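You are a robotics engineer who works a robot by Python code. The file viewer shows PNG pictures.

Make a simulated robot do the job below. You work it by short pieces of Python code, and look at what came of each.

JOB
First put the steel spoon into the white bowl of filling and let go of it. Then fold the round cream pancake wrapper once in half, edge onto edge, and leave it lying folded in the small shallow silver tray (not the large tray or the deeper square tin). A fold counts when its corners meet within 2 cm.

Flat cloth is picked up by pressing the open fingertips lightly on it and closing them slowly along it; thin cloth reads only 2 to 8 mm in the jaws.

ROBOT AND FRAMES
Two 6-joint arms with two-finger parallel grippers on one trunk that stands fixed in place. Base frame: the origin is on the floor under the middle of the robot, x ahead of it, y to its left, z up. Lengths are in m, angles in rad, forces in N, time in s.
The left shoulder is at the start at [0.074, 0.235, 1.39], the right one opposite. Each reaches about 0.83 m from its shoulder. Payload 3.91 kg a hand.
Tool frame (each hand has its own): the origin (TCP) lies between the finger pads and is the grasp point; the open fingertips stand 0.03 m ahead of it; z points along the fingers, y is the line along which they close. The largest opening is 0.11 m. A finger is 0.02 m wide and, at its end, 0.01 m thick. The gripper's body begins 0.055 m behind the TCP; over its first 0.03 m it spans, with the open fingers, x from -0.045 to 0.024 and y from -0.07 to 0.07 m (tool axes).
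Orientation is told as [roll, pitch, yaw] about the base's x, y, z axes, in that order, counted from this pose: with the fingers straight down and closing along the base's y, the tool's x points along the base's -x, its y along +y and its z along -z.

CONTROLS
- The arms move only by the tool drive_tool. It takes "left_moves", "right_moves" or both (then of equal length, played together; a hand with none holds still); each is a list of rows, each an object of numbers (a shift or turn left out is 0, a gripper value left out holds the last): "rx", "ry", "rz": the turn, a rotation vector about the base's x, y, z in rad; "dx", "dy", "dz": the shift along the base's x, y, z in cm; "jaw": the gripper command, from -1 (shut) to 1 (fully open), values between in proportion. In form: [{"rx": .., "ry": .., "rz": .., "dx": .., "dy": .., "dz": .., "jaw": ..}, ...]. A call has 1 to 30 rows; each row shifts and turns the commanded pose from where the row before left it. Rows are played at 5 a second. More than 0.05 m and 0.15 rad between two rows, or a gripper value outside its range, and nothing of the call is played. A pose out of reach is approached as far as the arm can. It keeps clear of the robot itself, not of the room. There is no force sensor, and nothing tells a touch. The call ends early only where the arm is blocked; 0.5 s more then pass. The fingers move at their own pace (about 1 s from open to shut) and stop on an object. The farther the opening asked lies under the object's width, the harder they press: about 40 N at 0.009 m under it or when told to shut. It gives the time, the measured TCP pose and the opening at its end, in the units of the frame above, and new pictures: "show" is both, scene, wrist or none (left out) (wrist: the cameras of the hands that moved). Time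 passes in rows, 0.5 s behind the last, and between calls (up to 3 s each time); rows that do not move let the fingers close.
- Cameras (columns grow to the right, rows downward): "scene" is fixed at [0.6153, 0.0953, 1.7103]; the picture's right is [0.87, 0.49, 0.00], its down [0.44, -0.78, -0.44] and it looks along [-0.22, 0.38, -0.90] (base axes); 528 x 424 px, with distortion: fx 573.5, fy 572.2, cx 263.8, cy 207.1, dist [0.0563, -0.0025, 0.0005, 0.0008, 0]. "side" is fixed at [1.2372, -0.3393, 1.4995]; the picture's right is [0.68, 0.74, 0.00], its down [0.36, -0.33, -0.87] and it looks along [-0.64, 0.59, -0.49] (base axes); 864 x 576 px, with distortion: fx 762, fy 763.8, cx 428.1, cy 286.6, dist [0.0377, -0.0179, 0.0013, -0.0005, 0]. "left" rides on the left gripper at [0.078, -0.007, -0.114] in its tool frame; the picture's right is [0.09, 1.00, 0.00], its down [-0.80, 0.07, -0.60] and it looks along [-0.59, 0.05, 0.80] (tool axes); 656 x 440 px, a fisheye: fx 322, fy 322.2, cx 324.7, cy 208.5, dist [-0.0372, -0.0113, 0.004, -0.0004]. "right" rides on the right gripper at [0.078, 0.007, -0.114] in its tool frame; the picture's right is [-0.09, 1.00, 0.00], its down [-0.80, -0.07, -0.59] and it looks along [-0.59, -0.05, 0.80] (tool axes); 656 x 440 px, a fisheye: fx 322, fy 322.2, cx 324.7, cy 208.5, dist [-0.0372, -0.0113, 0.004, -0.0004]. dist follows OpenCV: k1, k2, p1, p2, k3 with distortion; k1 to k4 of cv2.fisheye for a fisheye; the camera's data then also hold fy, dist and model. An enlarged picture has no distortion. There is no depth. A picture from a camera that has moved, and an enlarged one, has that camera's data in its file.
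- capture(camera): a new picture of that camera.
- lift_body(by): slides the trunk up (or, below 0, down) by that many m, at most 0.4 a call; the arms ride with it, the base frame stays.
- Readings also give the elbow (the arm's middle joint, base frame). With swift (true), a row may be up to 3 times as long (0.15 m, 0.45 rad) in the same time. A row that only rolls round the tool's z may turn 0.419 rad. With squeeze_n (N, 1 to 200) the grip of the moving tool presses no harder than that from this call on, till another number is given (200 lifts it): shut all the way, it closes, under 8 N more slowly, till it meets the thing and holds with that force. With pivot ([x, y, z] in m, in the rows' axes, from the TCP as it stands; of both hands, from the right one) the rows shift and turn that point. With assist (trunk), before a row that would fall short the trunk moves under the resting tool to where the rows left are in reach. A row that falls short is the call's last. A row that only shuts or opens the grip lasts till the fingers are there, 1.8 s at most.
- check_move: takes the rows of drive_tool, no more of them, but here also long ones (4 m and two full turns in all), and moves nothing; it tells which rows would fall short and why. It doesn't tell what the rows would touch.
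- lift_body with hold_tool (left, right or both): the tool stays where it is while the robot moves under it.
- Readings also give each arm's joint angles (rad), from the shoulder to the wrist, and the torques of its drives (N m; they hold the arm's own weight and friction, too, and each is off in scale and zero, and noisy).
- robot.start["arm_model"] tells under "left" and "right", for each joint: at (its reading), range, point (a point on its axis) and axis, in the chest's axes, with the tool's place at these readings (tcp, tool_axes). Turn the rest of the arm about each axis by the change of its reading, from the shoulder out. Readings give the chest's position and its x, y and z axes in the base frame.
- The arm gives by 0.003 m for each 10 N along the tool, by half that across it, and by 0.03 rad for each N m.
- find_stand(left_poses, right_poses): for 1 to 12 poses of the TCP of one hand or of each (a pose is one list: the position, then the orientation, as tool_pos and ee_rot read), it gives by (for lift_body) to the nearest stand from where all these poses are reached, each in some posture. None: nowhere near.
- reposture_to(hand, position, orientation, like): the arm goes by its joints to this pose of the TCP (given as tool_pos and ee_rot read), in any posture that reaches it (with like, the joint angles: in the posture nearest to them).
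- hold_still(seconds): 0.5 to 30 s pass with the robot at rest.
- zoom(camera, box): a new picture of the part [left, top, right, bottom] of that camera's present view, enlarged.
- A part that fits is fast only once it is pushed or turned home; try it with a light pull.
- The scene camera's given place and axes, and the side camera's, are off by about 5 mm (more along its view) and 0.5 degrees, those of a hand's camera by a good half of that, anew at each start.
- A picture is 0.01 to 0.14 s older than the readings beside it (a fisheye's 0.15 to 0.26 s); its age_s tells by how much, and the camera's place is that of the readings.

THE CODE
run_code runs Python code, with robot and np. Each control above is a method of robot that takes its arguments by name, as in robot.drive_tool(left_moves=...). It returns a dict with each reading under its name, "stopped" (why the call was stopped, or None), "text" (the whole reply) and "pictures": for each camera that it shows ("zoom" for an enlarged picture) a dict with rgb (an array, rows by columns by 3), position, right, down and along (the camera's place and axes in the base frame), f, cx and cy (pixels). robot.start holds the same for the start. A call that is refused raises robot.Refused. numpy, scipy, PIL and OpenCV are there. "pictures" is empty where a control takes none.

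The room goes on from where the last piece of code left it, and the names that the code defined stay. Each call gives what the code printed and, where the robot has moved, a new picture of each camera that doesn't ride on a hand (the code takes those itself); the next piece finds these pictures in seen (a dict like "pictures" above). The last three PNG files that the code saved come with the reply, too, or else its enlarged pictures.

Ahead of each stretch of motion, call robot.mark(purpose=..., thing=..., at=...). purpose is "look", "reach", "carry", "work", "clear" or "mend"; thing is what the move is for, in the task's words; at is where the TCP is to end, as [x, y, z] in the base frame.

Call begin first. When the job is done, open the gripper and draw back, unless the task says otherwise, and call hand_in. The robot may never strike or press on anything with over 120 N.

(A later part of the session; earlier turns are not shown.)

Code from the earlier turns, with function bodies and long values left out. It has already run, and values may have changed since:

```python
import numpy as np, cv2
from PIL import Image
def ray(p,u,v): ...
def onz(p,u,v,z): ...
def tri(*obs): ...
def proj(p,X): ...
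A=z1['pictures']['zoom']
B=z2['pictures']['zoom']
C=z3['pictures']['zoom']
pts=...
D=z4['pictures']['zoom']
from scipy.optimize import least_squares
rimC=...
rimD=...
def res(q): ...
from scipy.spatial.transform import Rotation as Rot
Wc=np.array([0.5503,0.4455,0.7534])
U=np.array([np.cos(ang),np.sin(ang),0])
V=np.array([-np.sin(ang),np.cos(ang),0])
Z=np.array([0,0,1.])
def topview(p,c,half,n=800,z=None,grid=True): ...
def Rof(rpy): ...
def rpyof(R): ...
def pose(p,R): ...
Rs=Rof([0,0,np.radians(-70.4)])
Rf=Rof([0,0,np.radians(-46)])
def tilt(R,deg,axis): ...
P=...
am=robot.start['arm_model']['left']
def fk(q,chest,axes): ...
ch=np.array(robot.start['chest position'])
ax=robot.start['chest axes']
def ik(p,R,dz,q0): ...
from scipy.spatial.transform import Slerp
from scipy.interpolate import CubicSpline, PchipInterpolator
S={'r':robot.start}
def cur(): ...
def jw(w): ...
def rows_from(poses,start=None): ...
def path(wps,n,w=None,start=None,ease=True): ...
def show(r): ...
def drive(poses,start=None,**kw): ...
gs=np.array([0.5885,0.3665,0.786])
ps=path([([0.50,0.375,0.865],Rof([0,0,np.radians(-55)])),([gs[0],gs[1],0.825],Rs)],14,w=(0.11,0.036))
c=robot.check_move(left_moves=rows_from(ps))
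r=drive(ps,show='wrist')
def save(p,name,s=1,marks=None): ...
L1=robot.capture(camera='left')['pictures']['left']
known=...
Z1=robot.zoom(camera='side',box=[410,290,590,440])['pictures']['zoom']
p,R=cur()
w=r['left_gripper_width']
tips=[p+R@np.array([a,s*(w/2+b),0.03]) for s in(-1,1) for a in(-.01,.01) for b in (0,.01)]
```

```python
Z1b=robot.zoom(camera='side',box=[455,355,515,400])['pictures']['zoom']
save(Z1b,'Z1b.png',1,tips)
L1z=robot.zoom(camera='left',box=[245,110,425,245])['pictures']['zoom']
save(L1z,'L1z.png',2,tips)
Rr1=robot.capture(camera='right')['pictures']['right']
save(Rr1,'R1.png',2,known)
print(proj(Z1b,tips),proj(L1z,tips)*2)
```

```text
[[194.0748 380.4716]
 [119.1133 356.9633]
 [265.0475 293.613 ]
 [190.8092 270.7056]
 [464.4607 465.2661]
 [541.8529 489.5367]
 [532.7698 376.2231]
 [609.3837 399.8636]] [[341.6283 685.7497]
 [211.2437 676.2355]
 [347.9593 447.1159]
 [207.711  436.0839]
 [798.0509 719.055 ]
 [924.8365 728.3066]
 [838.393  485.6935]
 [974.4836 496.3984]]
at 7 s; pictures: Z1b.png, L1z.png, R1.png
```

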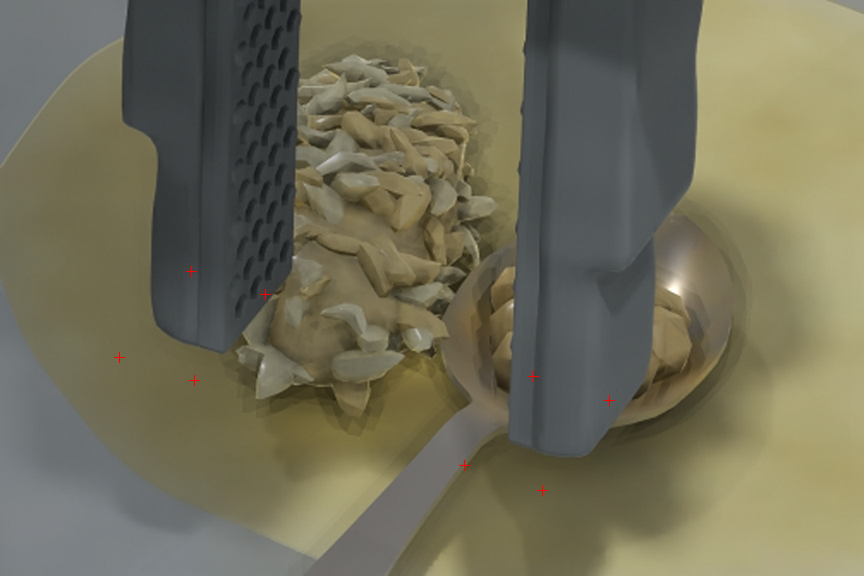

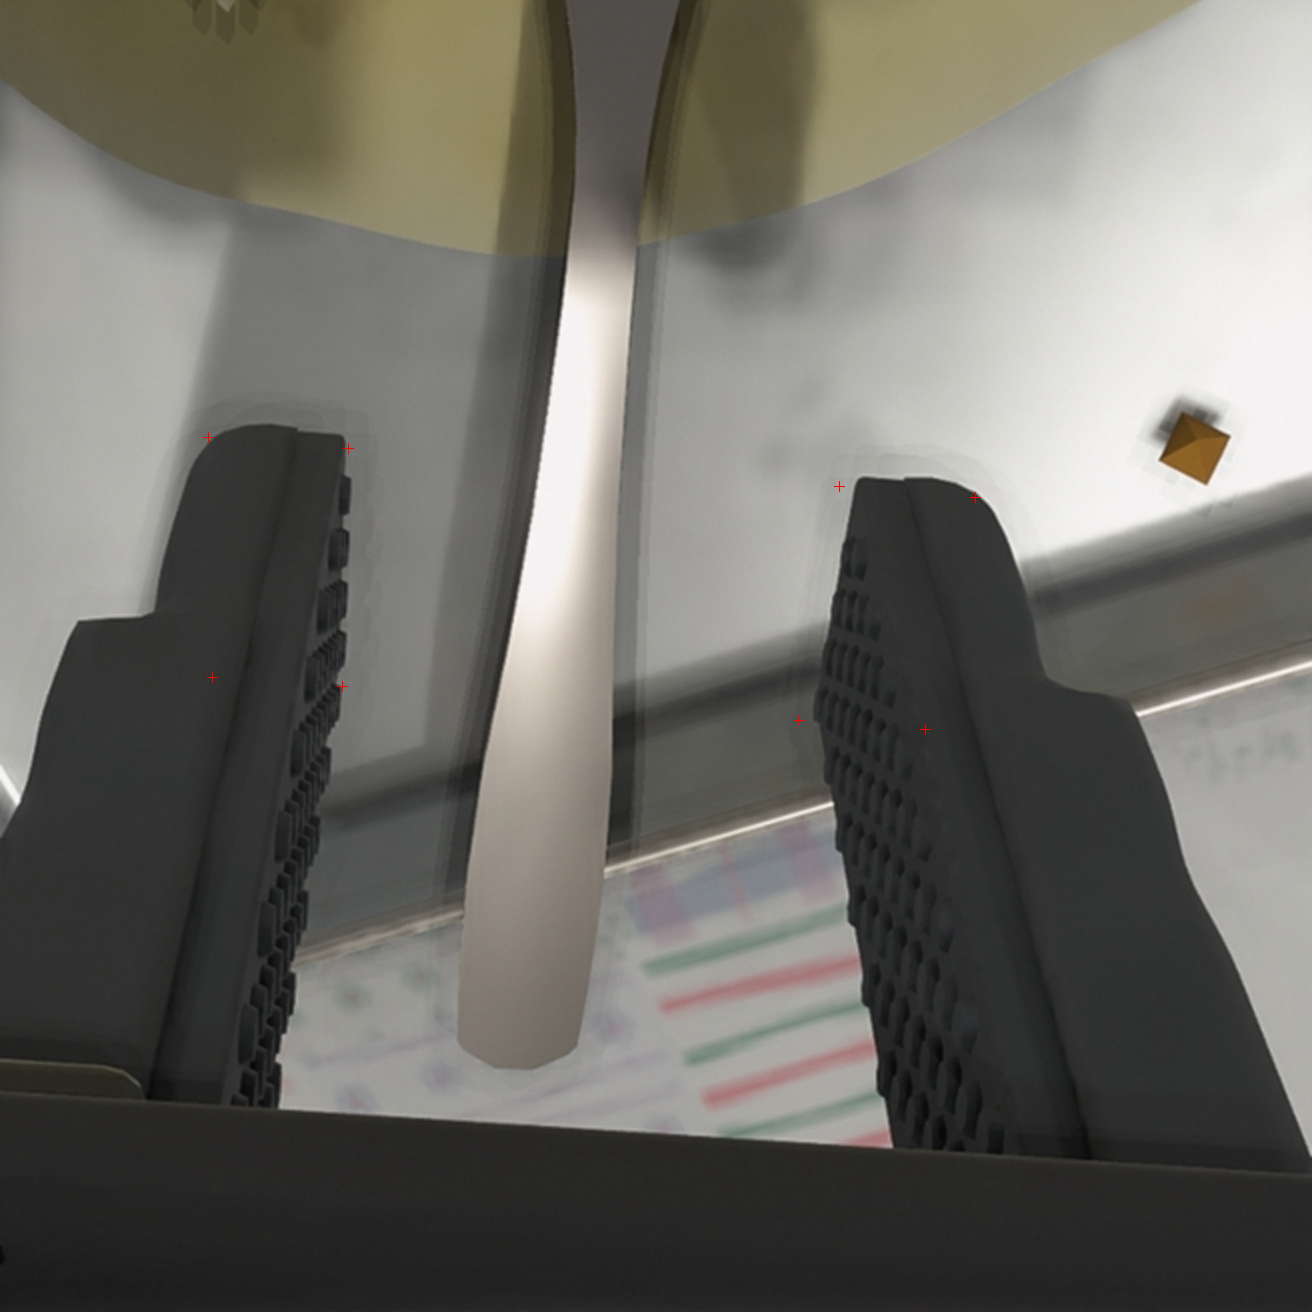

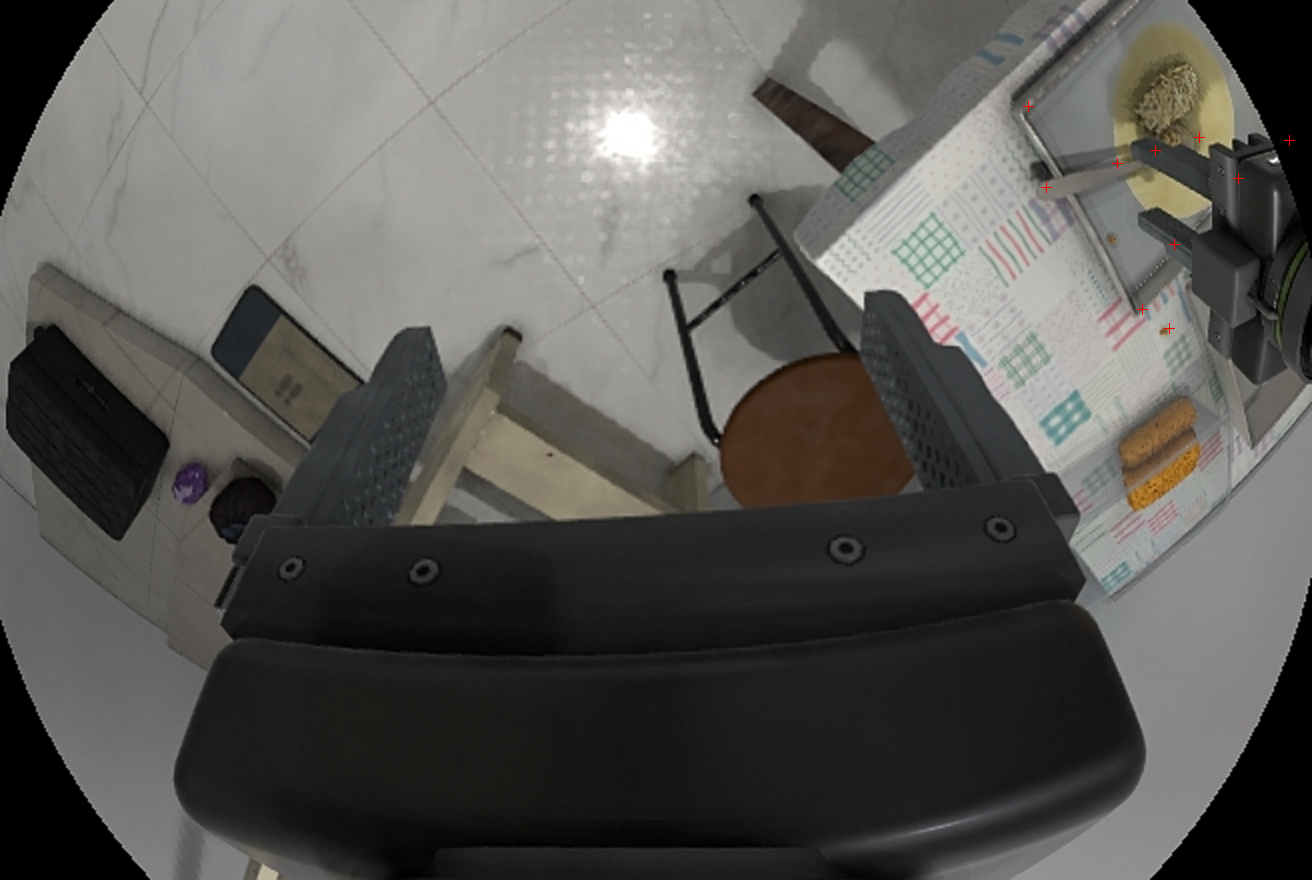

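```python
def corr(p,x):
    q=dict(p);M=np.stack([p['right'],p['down'],p['along']],1)
    q['position']=np.array(p['position'])+M@x[:3]
    M2=M@Rot.from_rotvec(x[3:6]).as_matrix()
    q['right'],q['down'],q['along']=M2.T
    return q
def h(u,v,s=2): return ((u+.5)/s-.5,(v+.5)/s-.5)
obs=[]  # (cam, pic, name, uv, sigma m)
for k,(a,b) in pts.items():
    if k in('neck','spoon tip','wrap notch'): continue
    obs+=[('scene',A,k,a,.0006),('side',B,k,b,.0006)]
obs+=[('scene',A,'crumb3',(345,326),.0006)]
for k,uv in {'crumb2':(927,132),'crumb table':(1095,191),'crumb3':(823,293),'tray near-right':(997,311),'spoon end':(631,468)}.items(): obs.append(('left',L1,k,h(*uv),.0005))
for k,uv in {'crumb3':(1112,240),'crumb table':(1164,332),'tray near-right':(1137,314),'tray near-left':(1014,104),'spoon end':(1038,191)}.items(): obs.append(('right',Rr1,k,h(*uv),.0015))
p,R=cur()
fixed={'tipmid':p+R@np.array([-.01,0,.03]),'tipmid2':p+R@np.array([.01,0,.03])}
obs.append(('side',Z1b,'tipmid',tuple(proj(Z1b,fixed['tipmid'])[0]+[36,-27]),.0007))
obs.append(('left',L1z,'tipmid2',tuple(proj(L1z,fixed['tipmid2'])[0]+[3.5,-5.5]),.0005))
cams=['scene','side','left','right']
def BA(obs,fixed,verbose=True):
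    names=sorted({o[2] for o in obs}-set(fixed))
    X0=[tri(*[(o[1],*o[3]) for o in obs if o[2]==n])[0] for n in names]
    def f(x):
        cx={c:x[6*i:6*i+6] for i,c in enumerate(cams)};X=dict(zip(names,x[24:].reshape(-1,3)));X.update(fixed)
        r=[]
        for c,pic,n,uv,sg in obs:
            o,d=ray(corr(pic,cx[c]),*uv);r+=list(np.cross(X[n]-o,d)/sg)
        for c in cams:
            k=1 if c in('scene','side') else .55
            r+=list(cx[c][:3]/(k*np.array([.0035,.0035,.006])))+list(cx[c][3:]/(k*.006))
        return np.array(r)
    s=least_squares(f,np.r_[np.zeros(24),np.ravel(X0)],x_scale=1e-3)
    cov=np.linalg.inv(s.jac.T@s.jac);sd=np.sqrt(np.diag(cov))[24:].reshape(-1,3)
    X=dict(zip(names,s.x[24:].reshape(-1,3)))
    cx={c:s.x[6*i:6*i+6] for i,c in enumerate(cams)}
    if verbose:
        print('cost',s.cost,len(obs))
        for n,e in zip(names,sd):print(n,X[n],e)
        for c in cams:print(c,cx[c])
    return cx,X
CX,X=BA(obs,fixed)
cs=lambda p:corr(p,CX['scene']);cd=lambda p:corr(p,CX['side']);cl=lambda p:corr(p,CX['left']);cr=lambda p:corr(p,CX['right'])
print('neck',tri((cs(A),274,257),(cd(B),404,345),(cl(L1),*h(661,166))))
print('tip',tri((cs(A),282,189),(cd(B),466,272)))
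for uv in[(604,200),(592,400),(565,600),(540,850)]: print(onz(cl(L1z),*h(*uv),0.762))
```

```text
cost 11.731050357998189 29
crumb table [0.7173 0.4676 0.7512] [0.0009 0.0009 0.0012]
crumb1 [0.581  0.515  0.7537] [0.001  0.0013 0.0016]
crumb2 [0.6445 0.4449 0.7536] [0.0007 0.0008 0.0011]
crumb3 [0.6428 0.3807 0.7538] [0.0007 0.0007 0.0013]
spoon end [0.6107 0.2984 0.7684] [0.0006 0.0007 0.0009]
tray far-left [0.3953 0.4517 0.7641] [0.0015 0.0015 0.0019]
tray far-right [0.5311 0.5763 0.7682] [0.0012 0.0016 0.0018]
tray near-left [0.5612 0.2806 0.7667] [0.0008 0.001  0.0014]
tray near-right [0.6941 0.4092 0.7686] [0.0008 0.0007 0.001 ]
scene [-0.0011  0.0015 -0.0068 -0.0047 -0.0039 -0.0023]
side [-0.0022  0.0003  0.0015 -0.0021 -0.0017  0.0048]
left [-0.0003  0.0007  0.0002  0.0001  0.0016  0.0001]
right [ 0.0009 -0.0012  0.0015  0.0019 -0.0002 -0.0016]
neck (array([0.5753, 0.3971, 0.7624]), [0.001407240607177043, 0.002571845192280387, 0.0011887920363913408])
tip (array([0.5572, 0.4474, 0.7606]), [0.0010043455805528788, 0.0010043455805530384])
[0.5825 0.3819 0.762 ]
[0.5889 0.3655 0.762 ]
[0.5948 0.3465 0.762 ]
[0.6042 0.3196 0.762 ]
at 7 s; pictures: none, as the robot has not moved
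```

```python
gs=np.array([0.5920,0.3555,0.786])
robot.mark(purpose='reach',thing='steel spoon',at=gs.tolist())
ps=path([(gs+[-0.0005,0.002,0.018],Rs),(gs,Rs)],6)
ps+=[(gs,Rs,0.018),(gs,Rs,0.0)]
r=drive(ps,squeeze_n=35)
L2=robot.capture(camera='left')['pictures']['left'];save(L2,'L2.png',2)
Z2=robot.zoom(camera='side',box=[440,350,545,435])['pictures']['zoom'];save(Z2,'Z2.png')
```

```text
stopped None
clock 9.7
left_tool_pos [0.5906, 0.3545, 0.7871]
left_ee_rot [0.003, 0.001, -1.225]
left_gripper_width 0.0078
left_joint angles [0.576, 0.361, 0.0, 1.119, 0.344, -1.696, -1.243]
left_joint torques [16.98, 8.51, 0.64, 4.35, -0.13, -0.12, -0.03]
chest position [0.0048, 0.0026, 1.2184]
at 10 s; pictures: scene, side, L2.png, Z2.png
```

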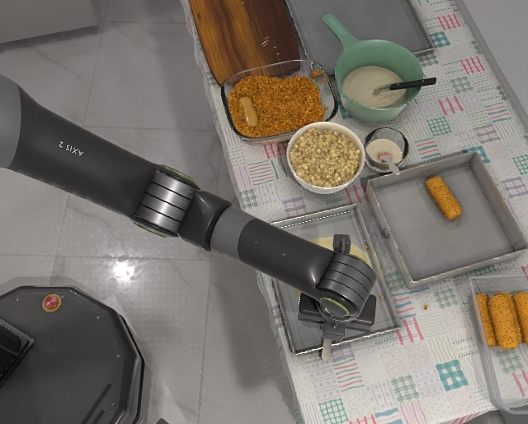

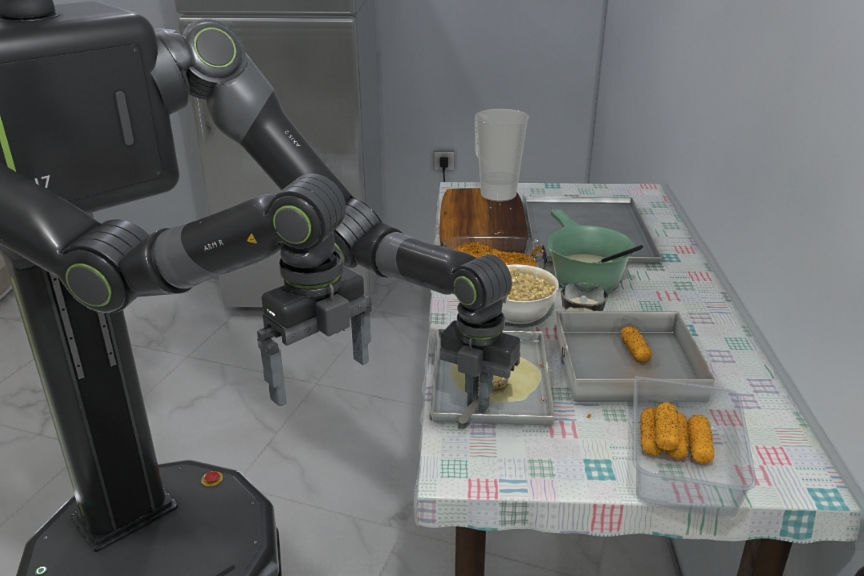

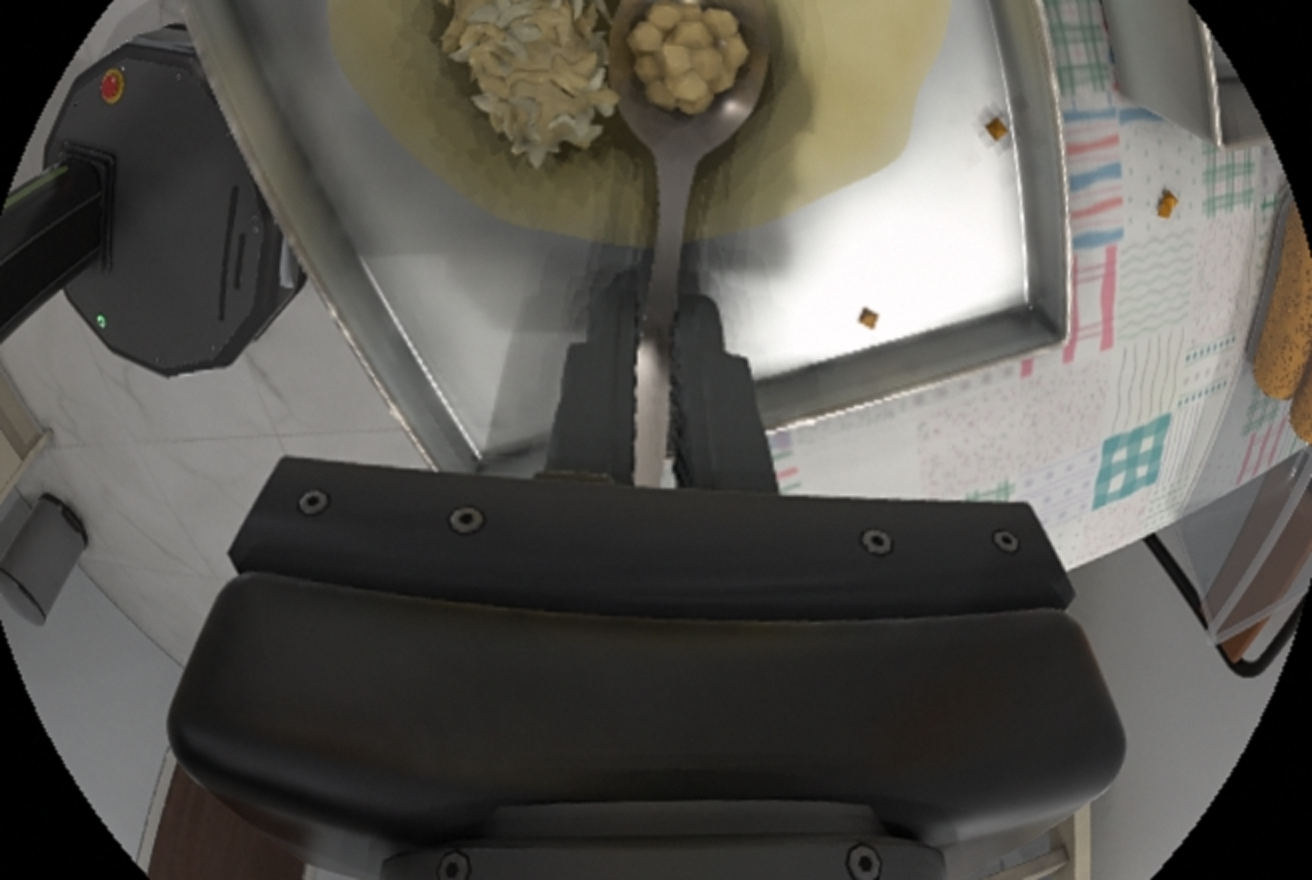

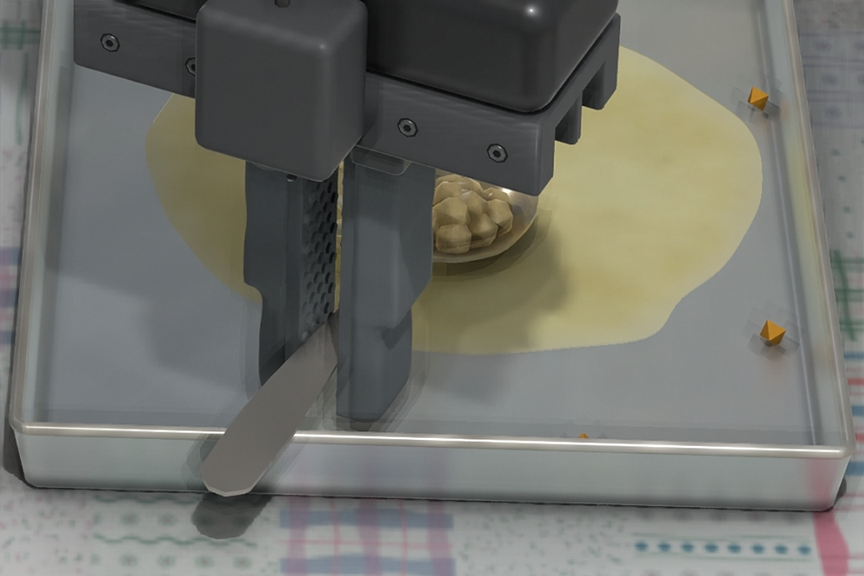

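```python
def res(q):
    r=[]
    for p,L in((cs(C),rimC),(cd(D),rimD)):
        for u,v in L:
            Y=onz(p,u,v,q[2]);r.append(np.hypot(Y[0]-q[0],Y[1]-q[1])-q[3])
    return r
s=least_squares(res,[.45,.6,.82,.07]);bowl=s.x;print(bowl)
dsp=Rs[:,0]
pl=np.array([bowl[0],bowl[1],0.848])-0.047*dsp
print(pl)
robot.mark(purpose='carry',thing='steel spoon',at=pl.tolist())
p0,_=cur()
ps=path([(p0+[0.001,0.001,0.03],Rs),([0.565,0.405,0.868],Rs),([0.505,0.50,0.882],Rs),([pl[0],pl[1],0.868],Rs)],18)
print(robot.check_move(left_moves=rows_from(ps))['text'])
r=drive(ps)
L3=robot.capture(camera='left')['pictures']['left'];save(L3,'L3.png',2)
Z3=robot.zoom(camera='side',box=[460,235,595,330])['pictures']['zoom'];save(Z3,'Z3.png')
```

```text
[0.4426 0.6155 0.8182 0.071 ]
[0.4583 0.5712 0.848 ]
every row is in reach
stopped None
clock 14.1
left_tool_pos [0.4592, 0.5699, 0.8649]
left_ee_rot [0.001, -0.002, -1.226]
left_gripper_width 0.0078
left_joint angles [0.25, 0.97, 0.0, 1.361, 0.946, -1.688, -1.339]
left_joint torques [11.3, 16.59, 0.39, 3.5, -0.17, -0.11, -0.03]
chest position [0.0054, 0.0052, 1.2207]
at 14 s; pictures: scene, side, L3.png, Z3.png
```

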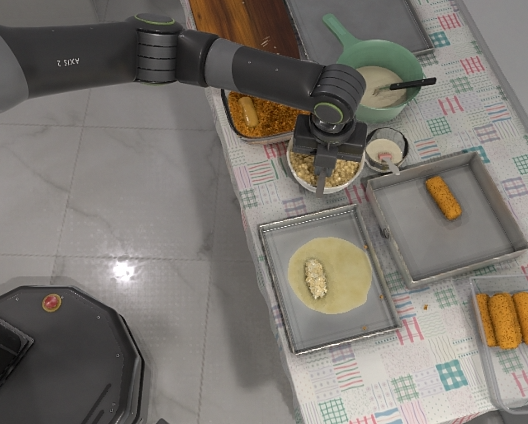

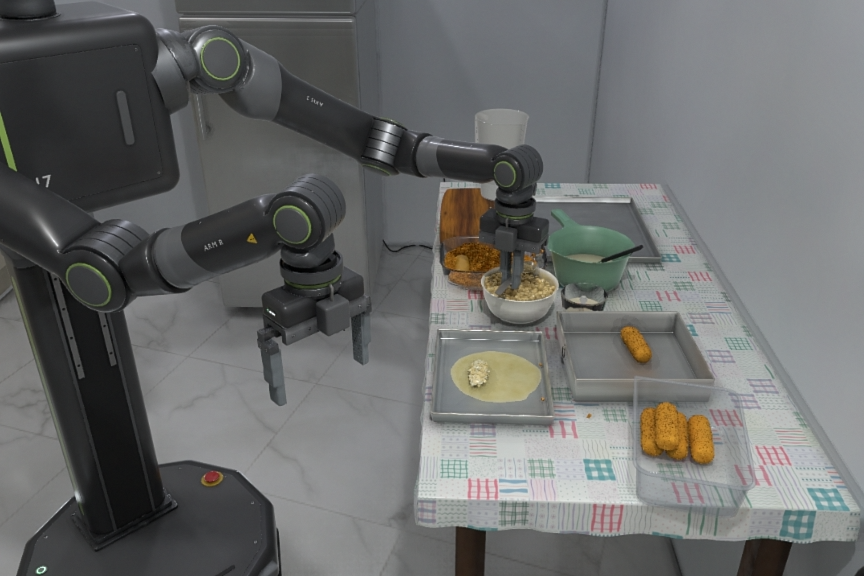

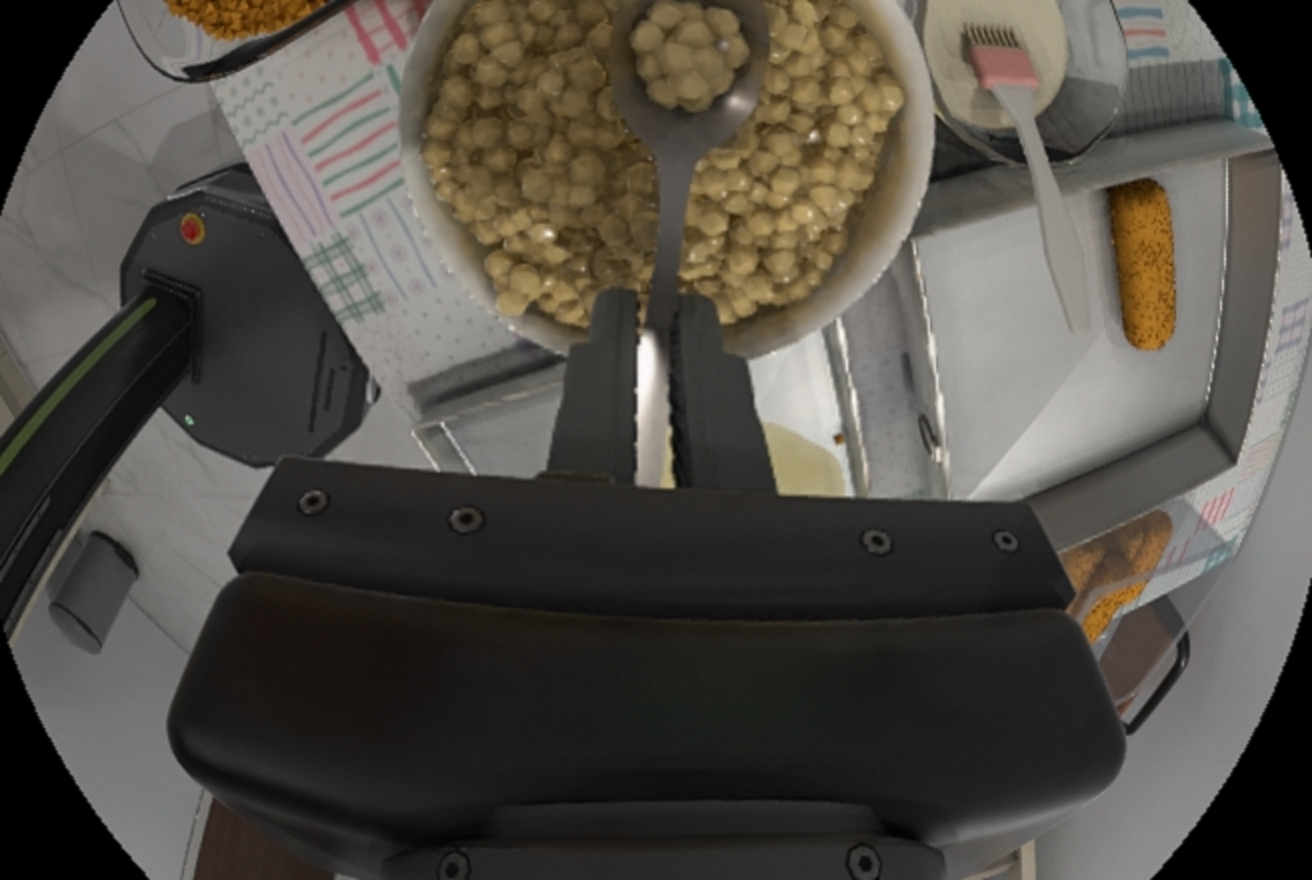

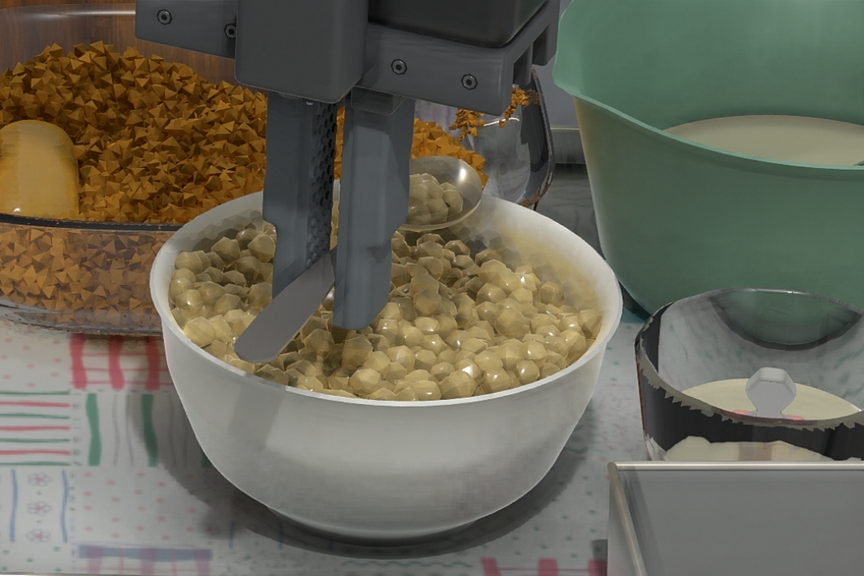

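```python
rimL=[h(*x) for x in [(398,125),(409,55),(415,222),(468,296),(545,347),(790,346),(860,301),(912,232),(936,140),(925,50)]]
def res(q):
    r=[]
    for p,L in((cs(C),rimC),(cd(D),rimD),(cl(L3),rimL)):
        for u,v in L:
            Y=onz(p,u,v,q[2]);r.append(np.hypot(Y[0]-q[0],Y[1]-q[1])-q[3])
    return r
s=least_squares(res,[.45,.6,.82,.07]);print(s.x,s.fun[-10:])
bowl=s.x
bc=np.array([bowl[0],bowl[1],0.81])
Image.fromarray(np.hstack([topview(cs(C),bc,0.08,700),topview(cl(L3),bc,0.08,700)])).save('topb.png')
# plane sweep scene vs side
from scipy.ndimage import gaussian_filter as gf
zs=np.arange(0.795,0.826,0.001);sc=[]
for z in zs:
    a=topview(cs(C),bc,0.08,240,z,False).astype(float).mean(2);b=topview(cl(L3),bc,0.08,240,z,False).astype(float).mean(2)
    a=a-gf(a,8);b=b-gf(b,8)
    sc.append(gf(a*b,9)/np.sqrt(gf(a*a,9)*gf(b*b,9)+1e-6))
sc=np.array(sc);best=zs[sc.argmax(0)]
print((best[30:215:15,30:215:15]*1000).round().astype(int));print((sc.max(0)[30:215:15,30:215:15]*10).round().astype(int))
G2=robot.zoom(camera='scene',box=[275,230,385,320])['pictures']['zoom']
H2=robot.zoom(camera='side',box=[444,338,548,412])['pictures']['zoom']
Wc=np.array([0.550,0.4378,0.7525])
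Image.fromarray(np.hstack([topview(cs(G2),Wc,0.1),topview(cd(H2),Wc,0.1)])).save('top.png')
```

```text
[0.4437 0.615  0.8189 0.071 ] [-0.0017 -0.0018 -0.0003 -0.0004 -0.0007  0.0006  0.0017  0.002   0.0016
  0.0016]
[[804 795 825 796 809 818 813 825 825 820 810 807 796]
 [819 795 813 813 808 819 821 825 825 823 815 809 795]
 [825 814 814 813 809 820 814 803 825 825 820 811 795]
 [825 813 814 813 811 810 812 805 803 825 819 817 795]
 [817 812 811 811 814 824 800 807 819 803 812 811 822]
 [813 813 812 811 814 815 814 795 808 813 813 810 821]
 [813 813 815 815 814 814 815 807 809 810 811 811 813]
 [814 814 814 815 823 815 814 813 813 811 812 812 813]
 [816 819 812 815 816 801 814 813 813 813 813 812 822]
 [801 801 801 812 802 795 813 811 812 814 812 821 822]
 [799 800 799 800 800 812 813 814 812 812 812 821 821]
 [812 799 799 809 809 810 816 815 815 819 820 821 821]
 [795 799 799 809 809 811 799 798 821 819 820 820 817]]
[[1 2 2 1 1 1 0 0 0 0 0 0 0]
 [1 4 3 3 2 2 1 1 1 1 1 0 0]
 [1 4 5 3 2 2 1 2 1 2 2 1 1]
 [3 5 5 4 3 0 0 2 1 2 2 2 3]
 [2 4 5 4 2 1 0 0 1 2 3 1 3]
 [3 4 4 3 3 3 1 0 2 3 4 3 5]
 [3 3 4 3 4 3 1 0 2 3 4 5 6]
 [3 3 3 2 3 2 1 2 3 3 3 5 5]
 [3 1 1 2 3 2 2 3 3 3 4 5 7]
 [4 4 1 1 2 2 3 3 3 4 4 4 7]
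 [4 5 3 2 2 3 3 5 4 3 4 6 6]
 [3 5 2 1 1 2 3 4 3 3 5 6 4]
 [4 3 1 1 1 0 3 4 4 4 6 4 1]]
at 14 s; pictures: topb.png, top.png
```

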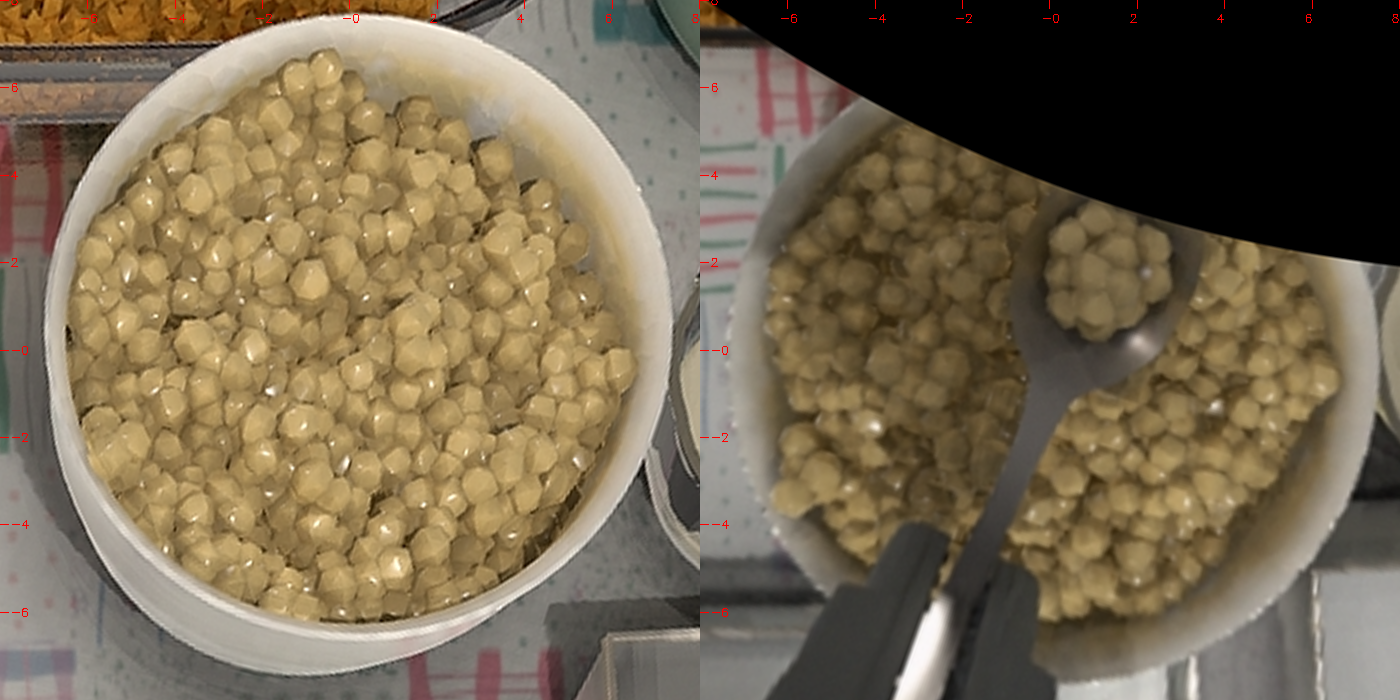

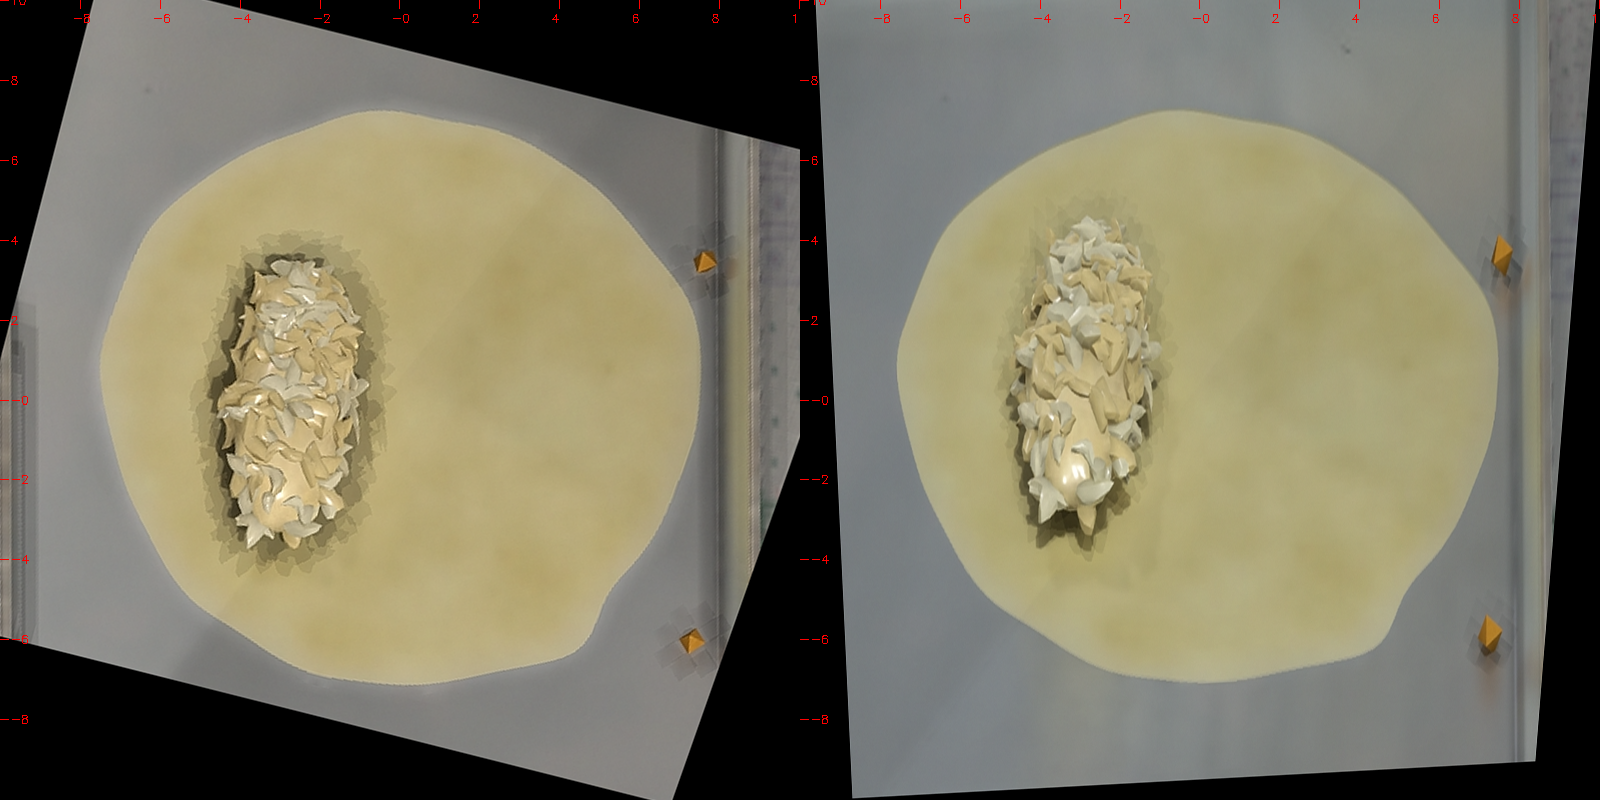

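```python
p0,_=cur()
pl=np.array([0.4590,0.5712,0.8455])
robot.mark(purpose='carry',thing='steel spoon',at=pl.tolist())
r=drive(path([(pl,Rs)],5))
L4=robot.capture(camera='left')['pictures']['left'];save(L4,'L4.png',2)
Z4=robot.zoom(camera='side',box=[460,235,595,330])['pictures']['zoom'];save(Z4,'Z4.png')
```

```text
stopped None
clock 15.4
left_tool_pos [0.4579, 0.5728, 0.8453]
left_ee_rot [-0.003, -0.004, -1.237]
left_gripper_width 0.0078
left_joint angles [0.246, 0.941, 0.0, 1.321, 0.916, -1.656, -1.377]
left_joint torques [10.21, 16.92, 0.48, 3.44, -0.13, 0.04, 0.0]
chest position [0.0055, 0.0051, 1.2207]
at 16 s; pictures: scene, side, L4.png, Z4.png
```

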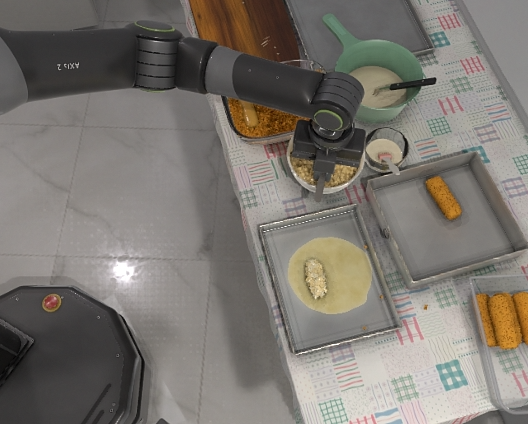

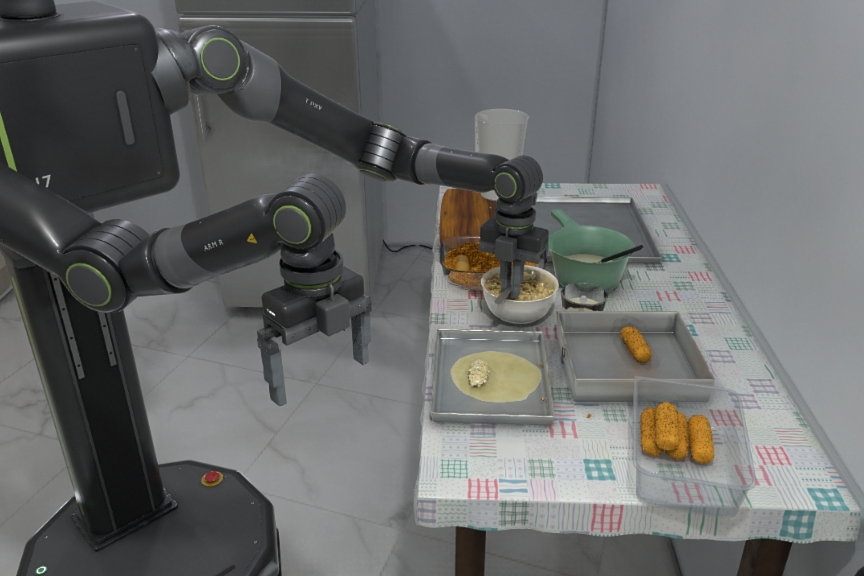

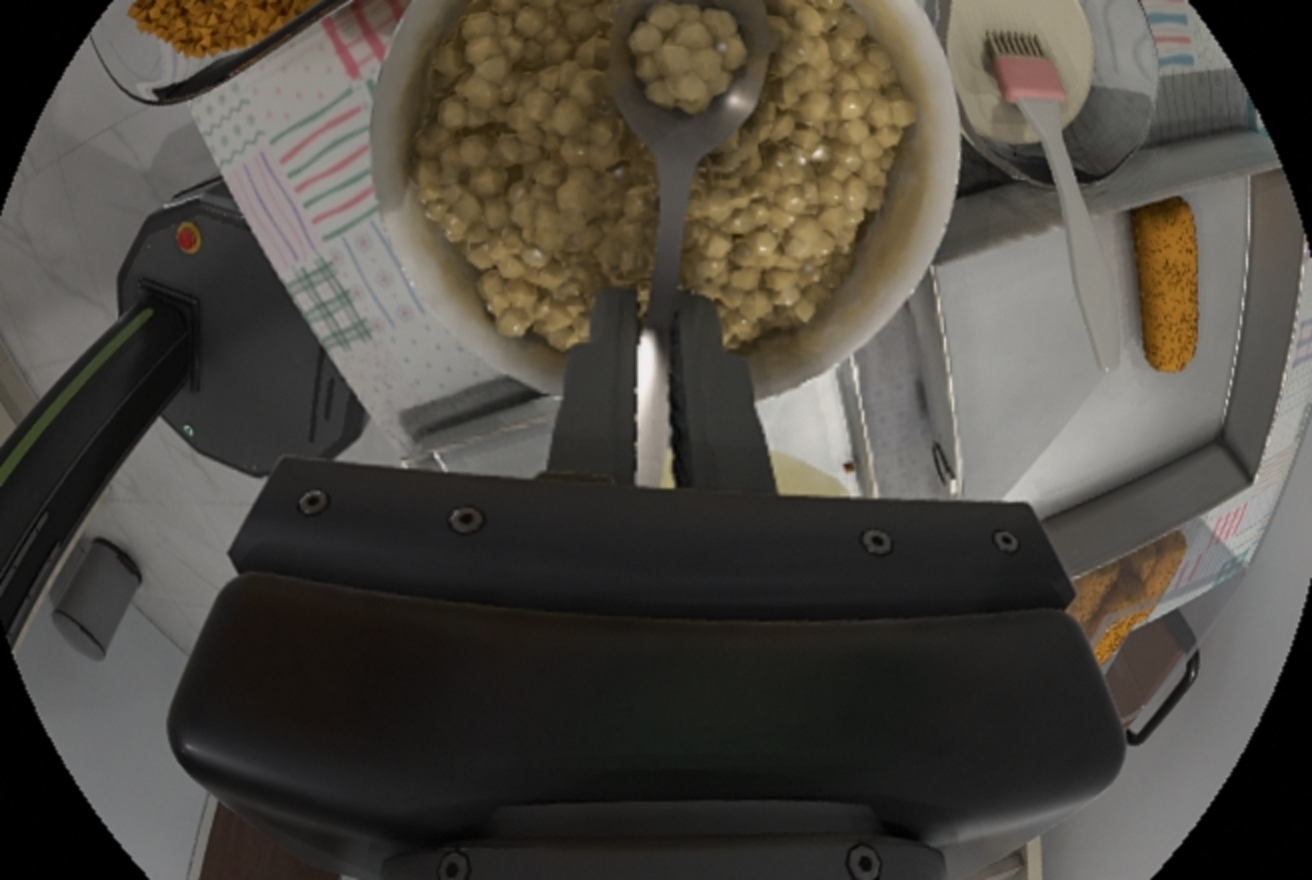

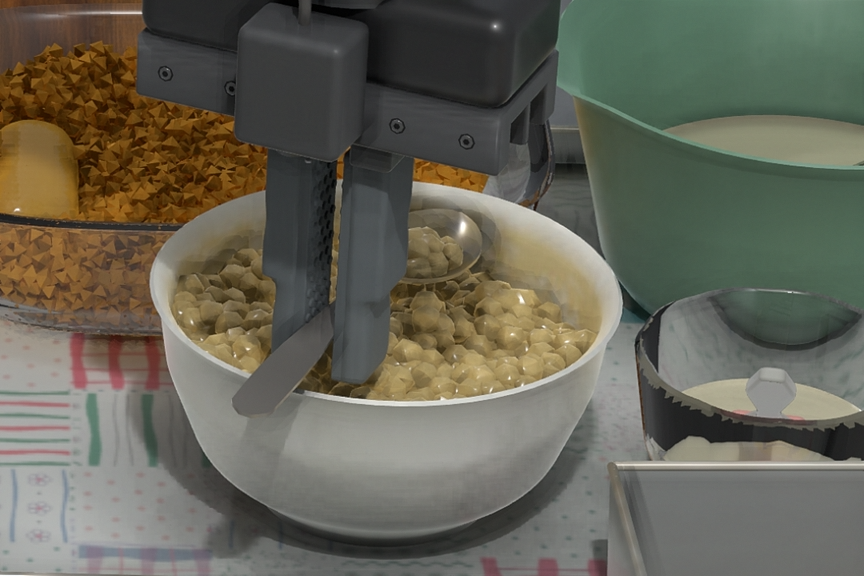

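```python
p0,Rc=cur()
piv=p0+Rc@np.array([-0.024,0,0.022])
axis=np.cross(Z,dsp);Rt=Rot.from_rotvec(np.radians(4)*axis).as_matrix()
p1=piv+Rt@(p0-piv)+[0,0,-0.002];R1=Rt@Rc
robot.mark(purpose='carry',thing='steel spoon',at=p1.tolist())
r=drive(path([(p1,R1)],3))
robot.mark(purpose='clear',thing='steel spoon',at=(p1+[0,0,0.04]).tolist())
r=drive([(p1,R1,0.014),(p1,R1,0.022)],start=(p1,R1))
L5=robot.capture(camera='left')['pictures']['left'];save(L5,'L5.png',2)
Z5=robot.zoom(camera='side',box=[460,235,595,330])['pictures']['zoom'];save(Z5,'Z5.png')
```

```text
stopped None
clock 16.7
left_tool_pos [0.4581, 0.5737, 0.8439]
left_ee_rot [-0.004, -0.069, -1.235]
left_gripper_width 0.0078
left_joint angles [0.243, 0.953, 0.0, 1.283, 0.991, -1.623, -1.407]
left_joint torques [11.02, 17.23, 0.4, 3.28, -0.02, 0.05, -0.04]
chest position [0.0055, 0.0052, 1.2207]
stopped None
clock 17.9
left_tool_pos [0.4578, 0.5741, 0.8432]
left_ee_rot [0.001, -0.07, -1.239]
left_gripper_width 0.0218
left_joint angles [0.237, 0.956, 0.0, 1.288, 0.995, -1.616, -1.405]
left_joint torques [10.01, 17.6, 0.34, 3.23, 0.03, -0.05, -0.02]
chest position [0.0053, 0.0051, 1.2207]
at 19 s; pictures: scene, side, L5.png, Z5.png
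```

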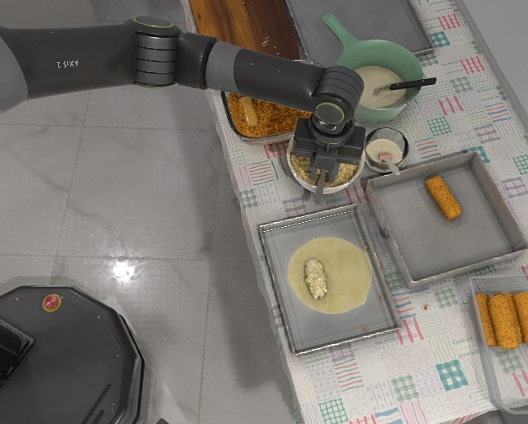

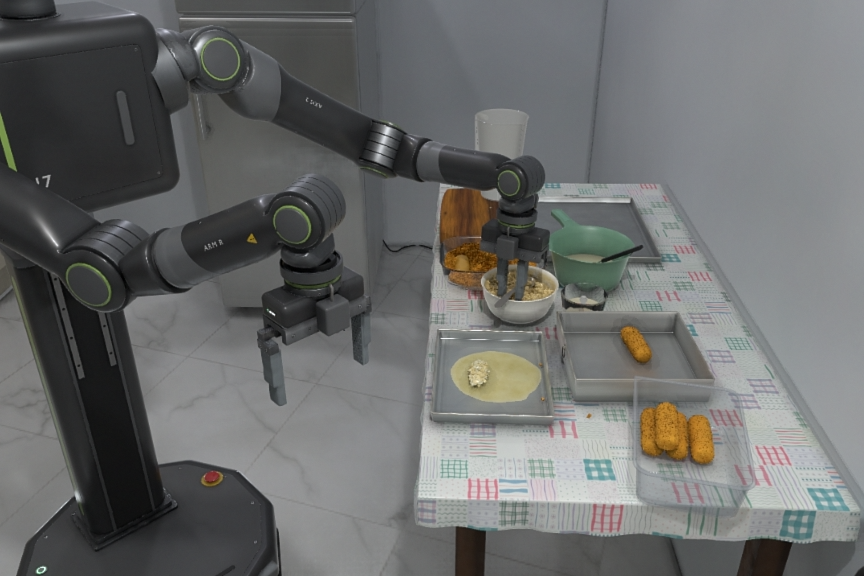

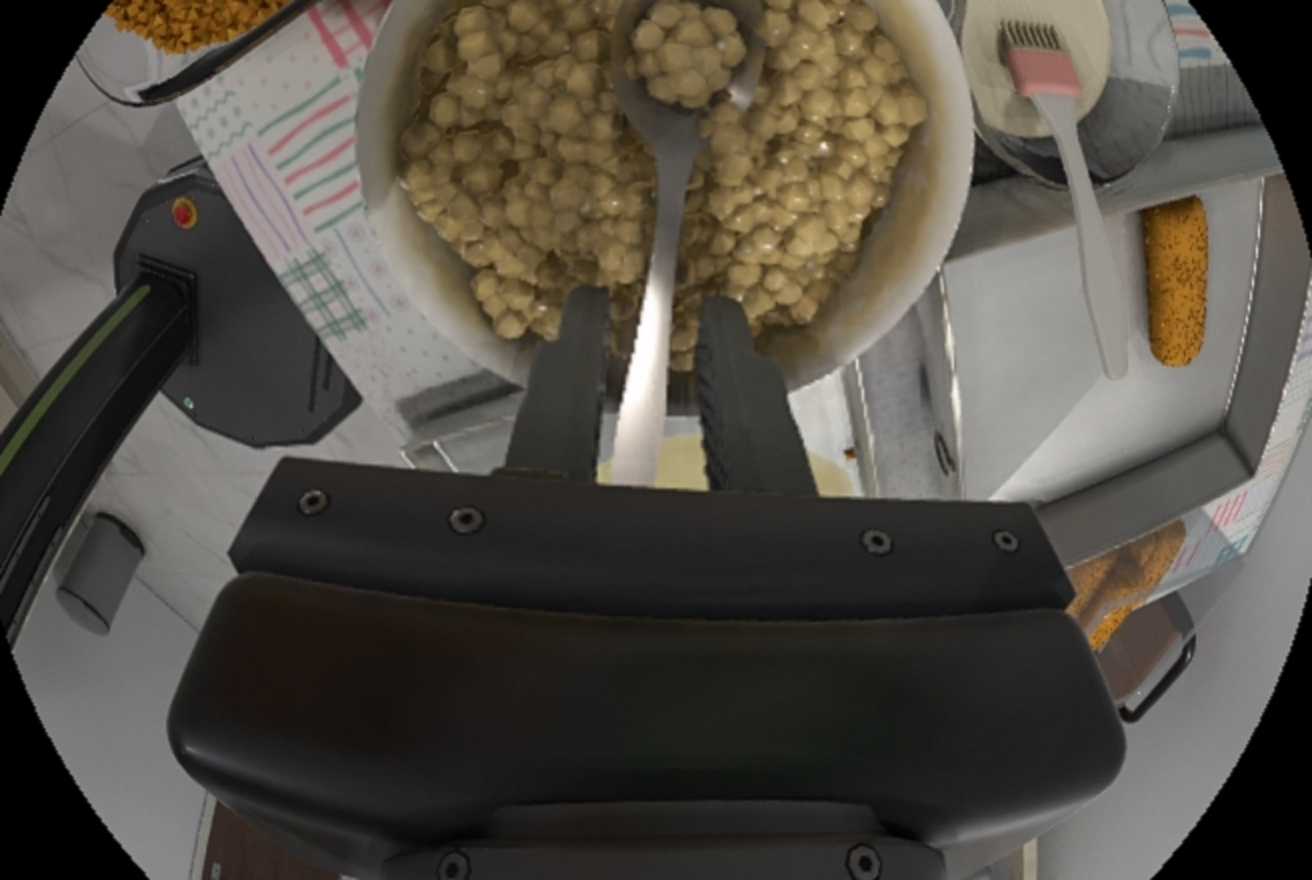

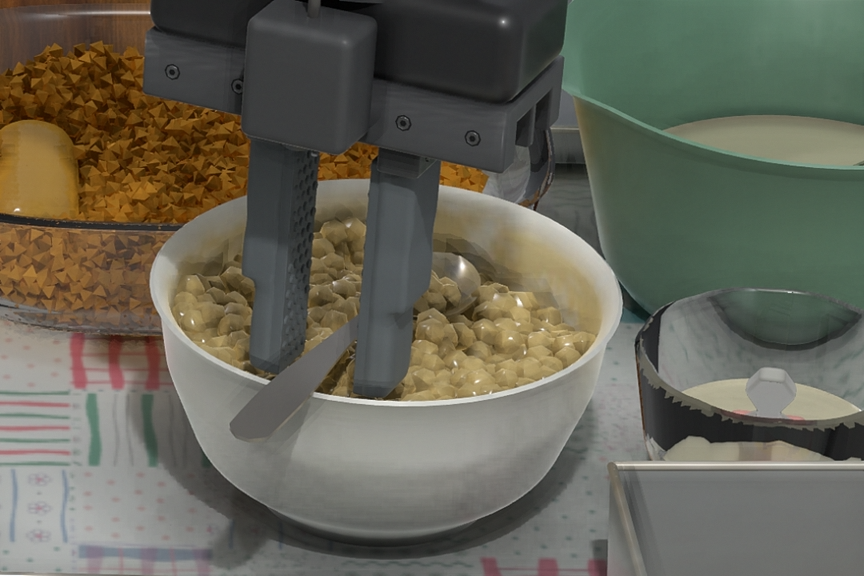

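```python
a2=np.radians(38.9);U2=np.array([np.cos(a2),np.sin(a2),0]);V2=np.array([-np.sin(a2),np.cos(a2),0])
Rf=Rof([0,0,a2-np.pi/2]);print(Rf[:,1],U2)
gw=Wc+0.0495*U2;gw[2]=0.782
p0,Rc=cur()
up=p0+[0.001,0,0.042]
pre=gw+[0,0,0.02]
ps=path([(p0+[0,0,0.022],Rc),(up+[0.012,-0.006,0],Rof([0,-0.04,-1.2])),([0.545,0.505,0.872],Rof([0,0,-0.98])),(pre+[-0.004,0.003,0.025],Rf),(pre,Rf)],18)
ps=[(p,R,None if i<5 else min(0.036,0.022+0.005*(i-4))) for i,(p,R,_) in enumerate(ps)]
print(robot.check_move(left_moves=rows_from(ps))['text'])
robot.mark(purpose='reach',thing='pancake wrapper',at=gw.tolist())
r=drive(ps)
L6=robot.capture(camera='left')['pictures']['left'];save(L6,'L6.png',2)
Z6=robot.zoom(camera='side',box=[440,330,575,420])['pictures']['zoom']
def tipsf():
    p,R=cur();w=S['r']['left_gripper_width']
    return np.array([p+R@np.array([a,s*(w/2+b),0.03]) for s in(-1,1) for a in(-.01,.01) for b in (0,.01)])
save(cd(Z6),'Z6.png',1,tipsf())
Z6b=robot.zoom(camera='scene',box=[270,110,390,210])['pictures']['zoom'];save(Z6b,'Z6b.png',2)
```

```text
[0.7782 0.628  0.    ] [0.7782 0.628  0.    ]
every row is in reach
stopped None
clock 23.2
left_tool_pos [0.5893, 0.4706, 0.8049]
left_ee_rot [-0.005, -0.001, -0.892]
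left_gripper_width 0.036
left_joint angles [0.627, 0.571, 0.0, 0.922, 0.506, -1.618, -1.077]
left_joint torques [17.1, 11.75, 0.55, 4.86, -0.13, -0.05, -0.02]
chest position [0.0059, 0.0025, 1.2203]
at 24 s; pictures: scene, side, L6.png, Z6.png, Z6b.png
```

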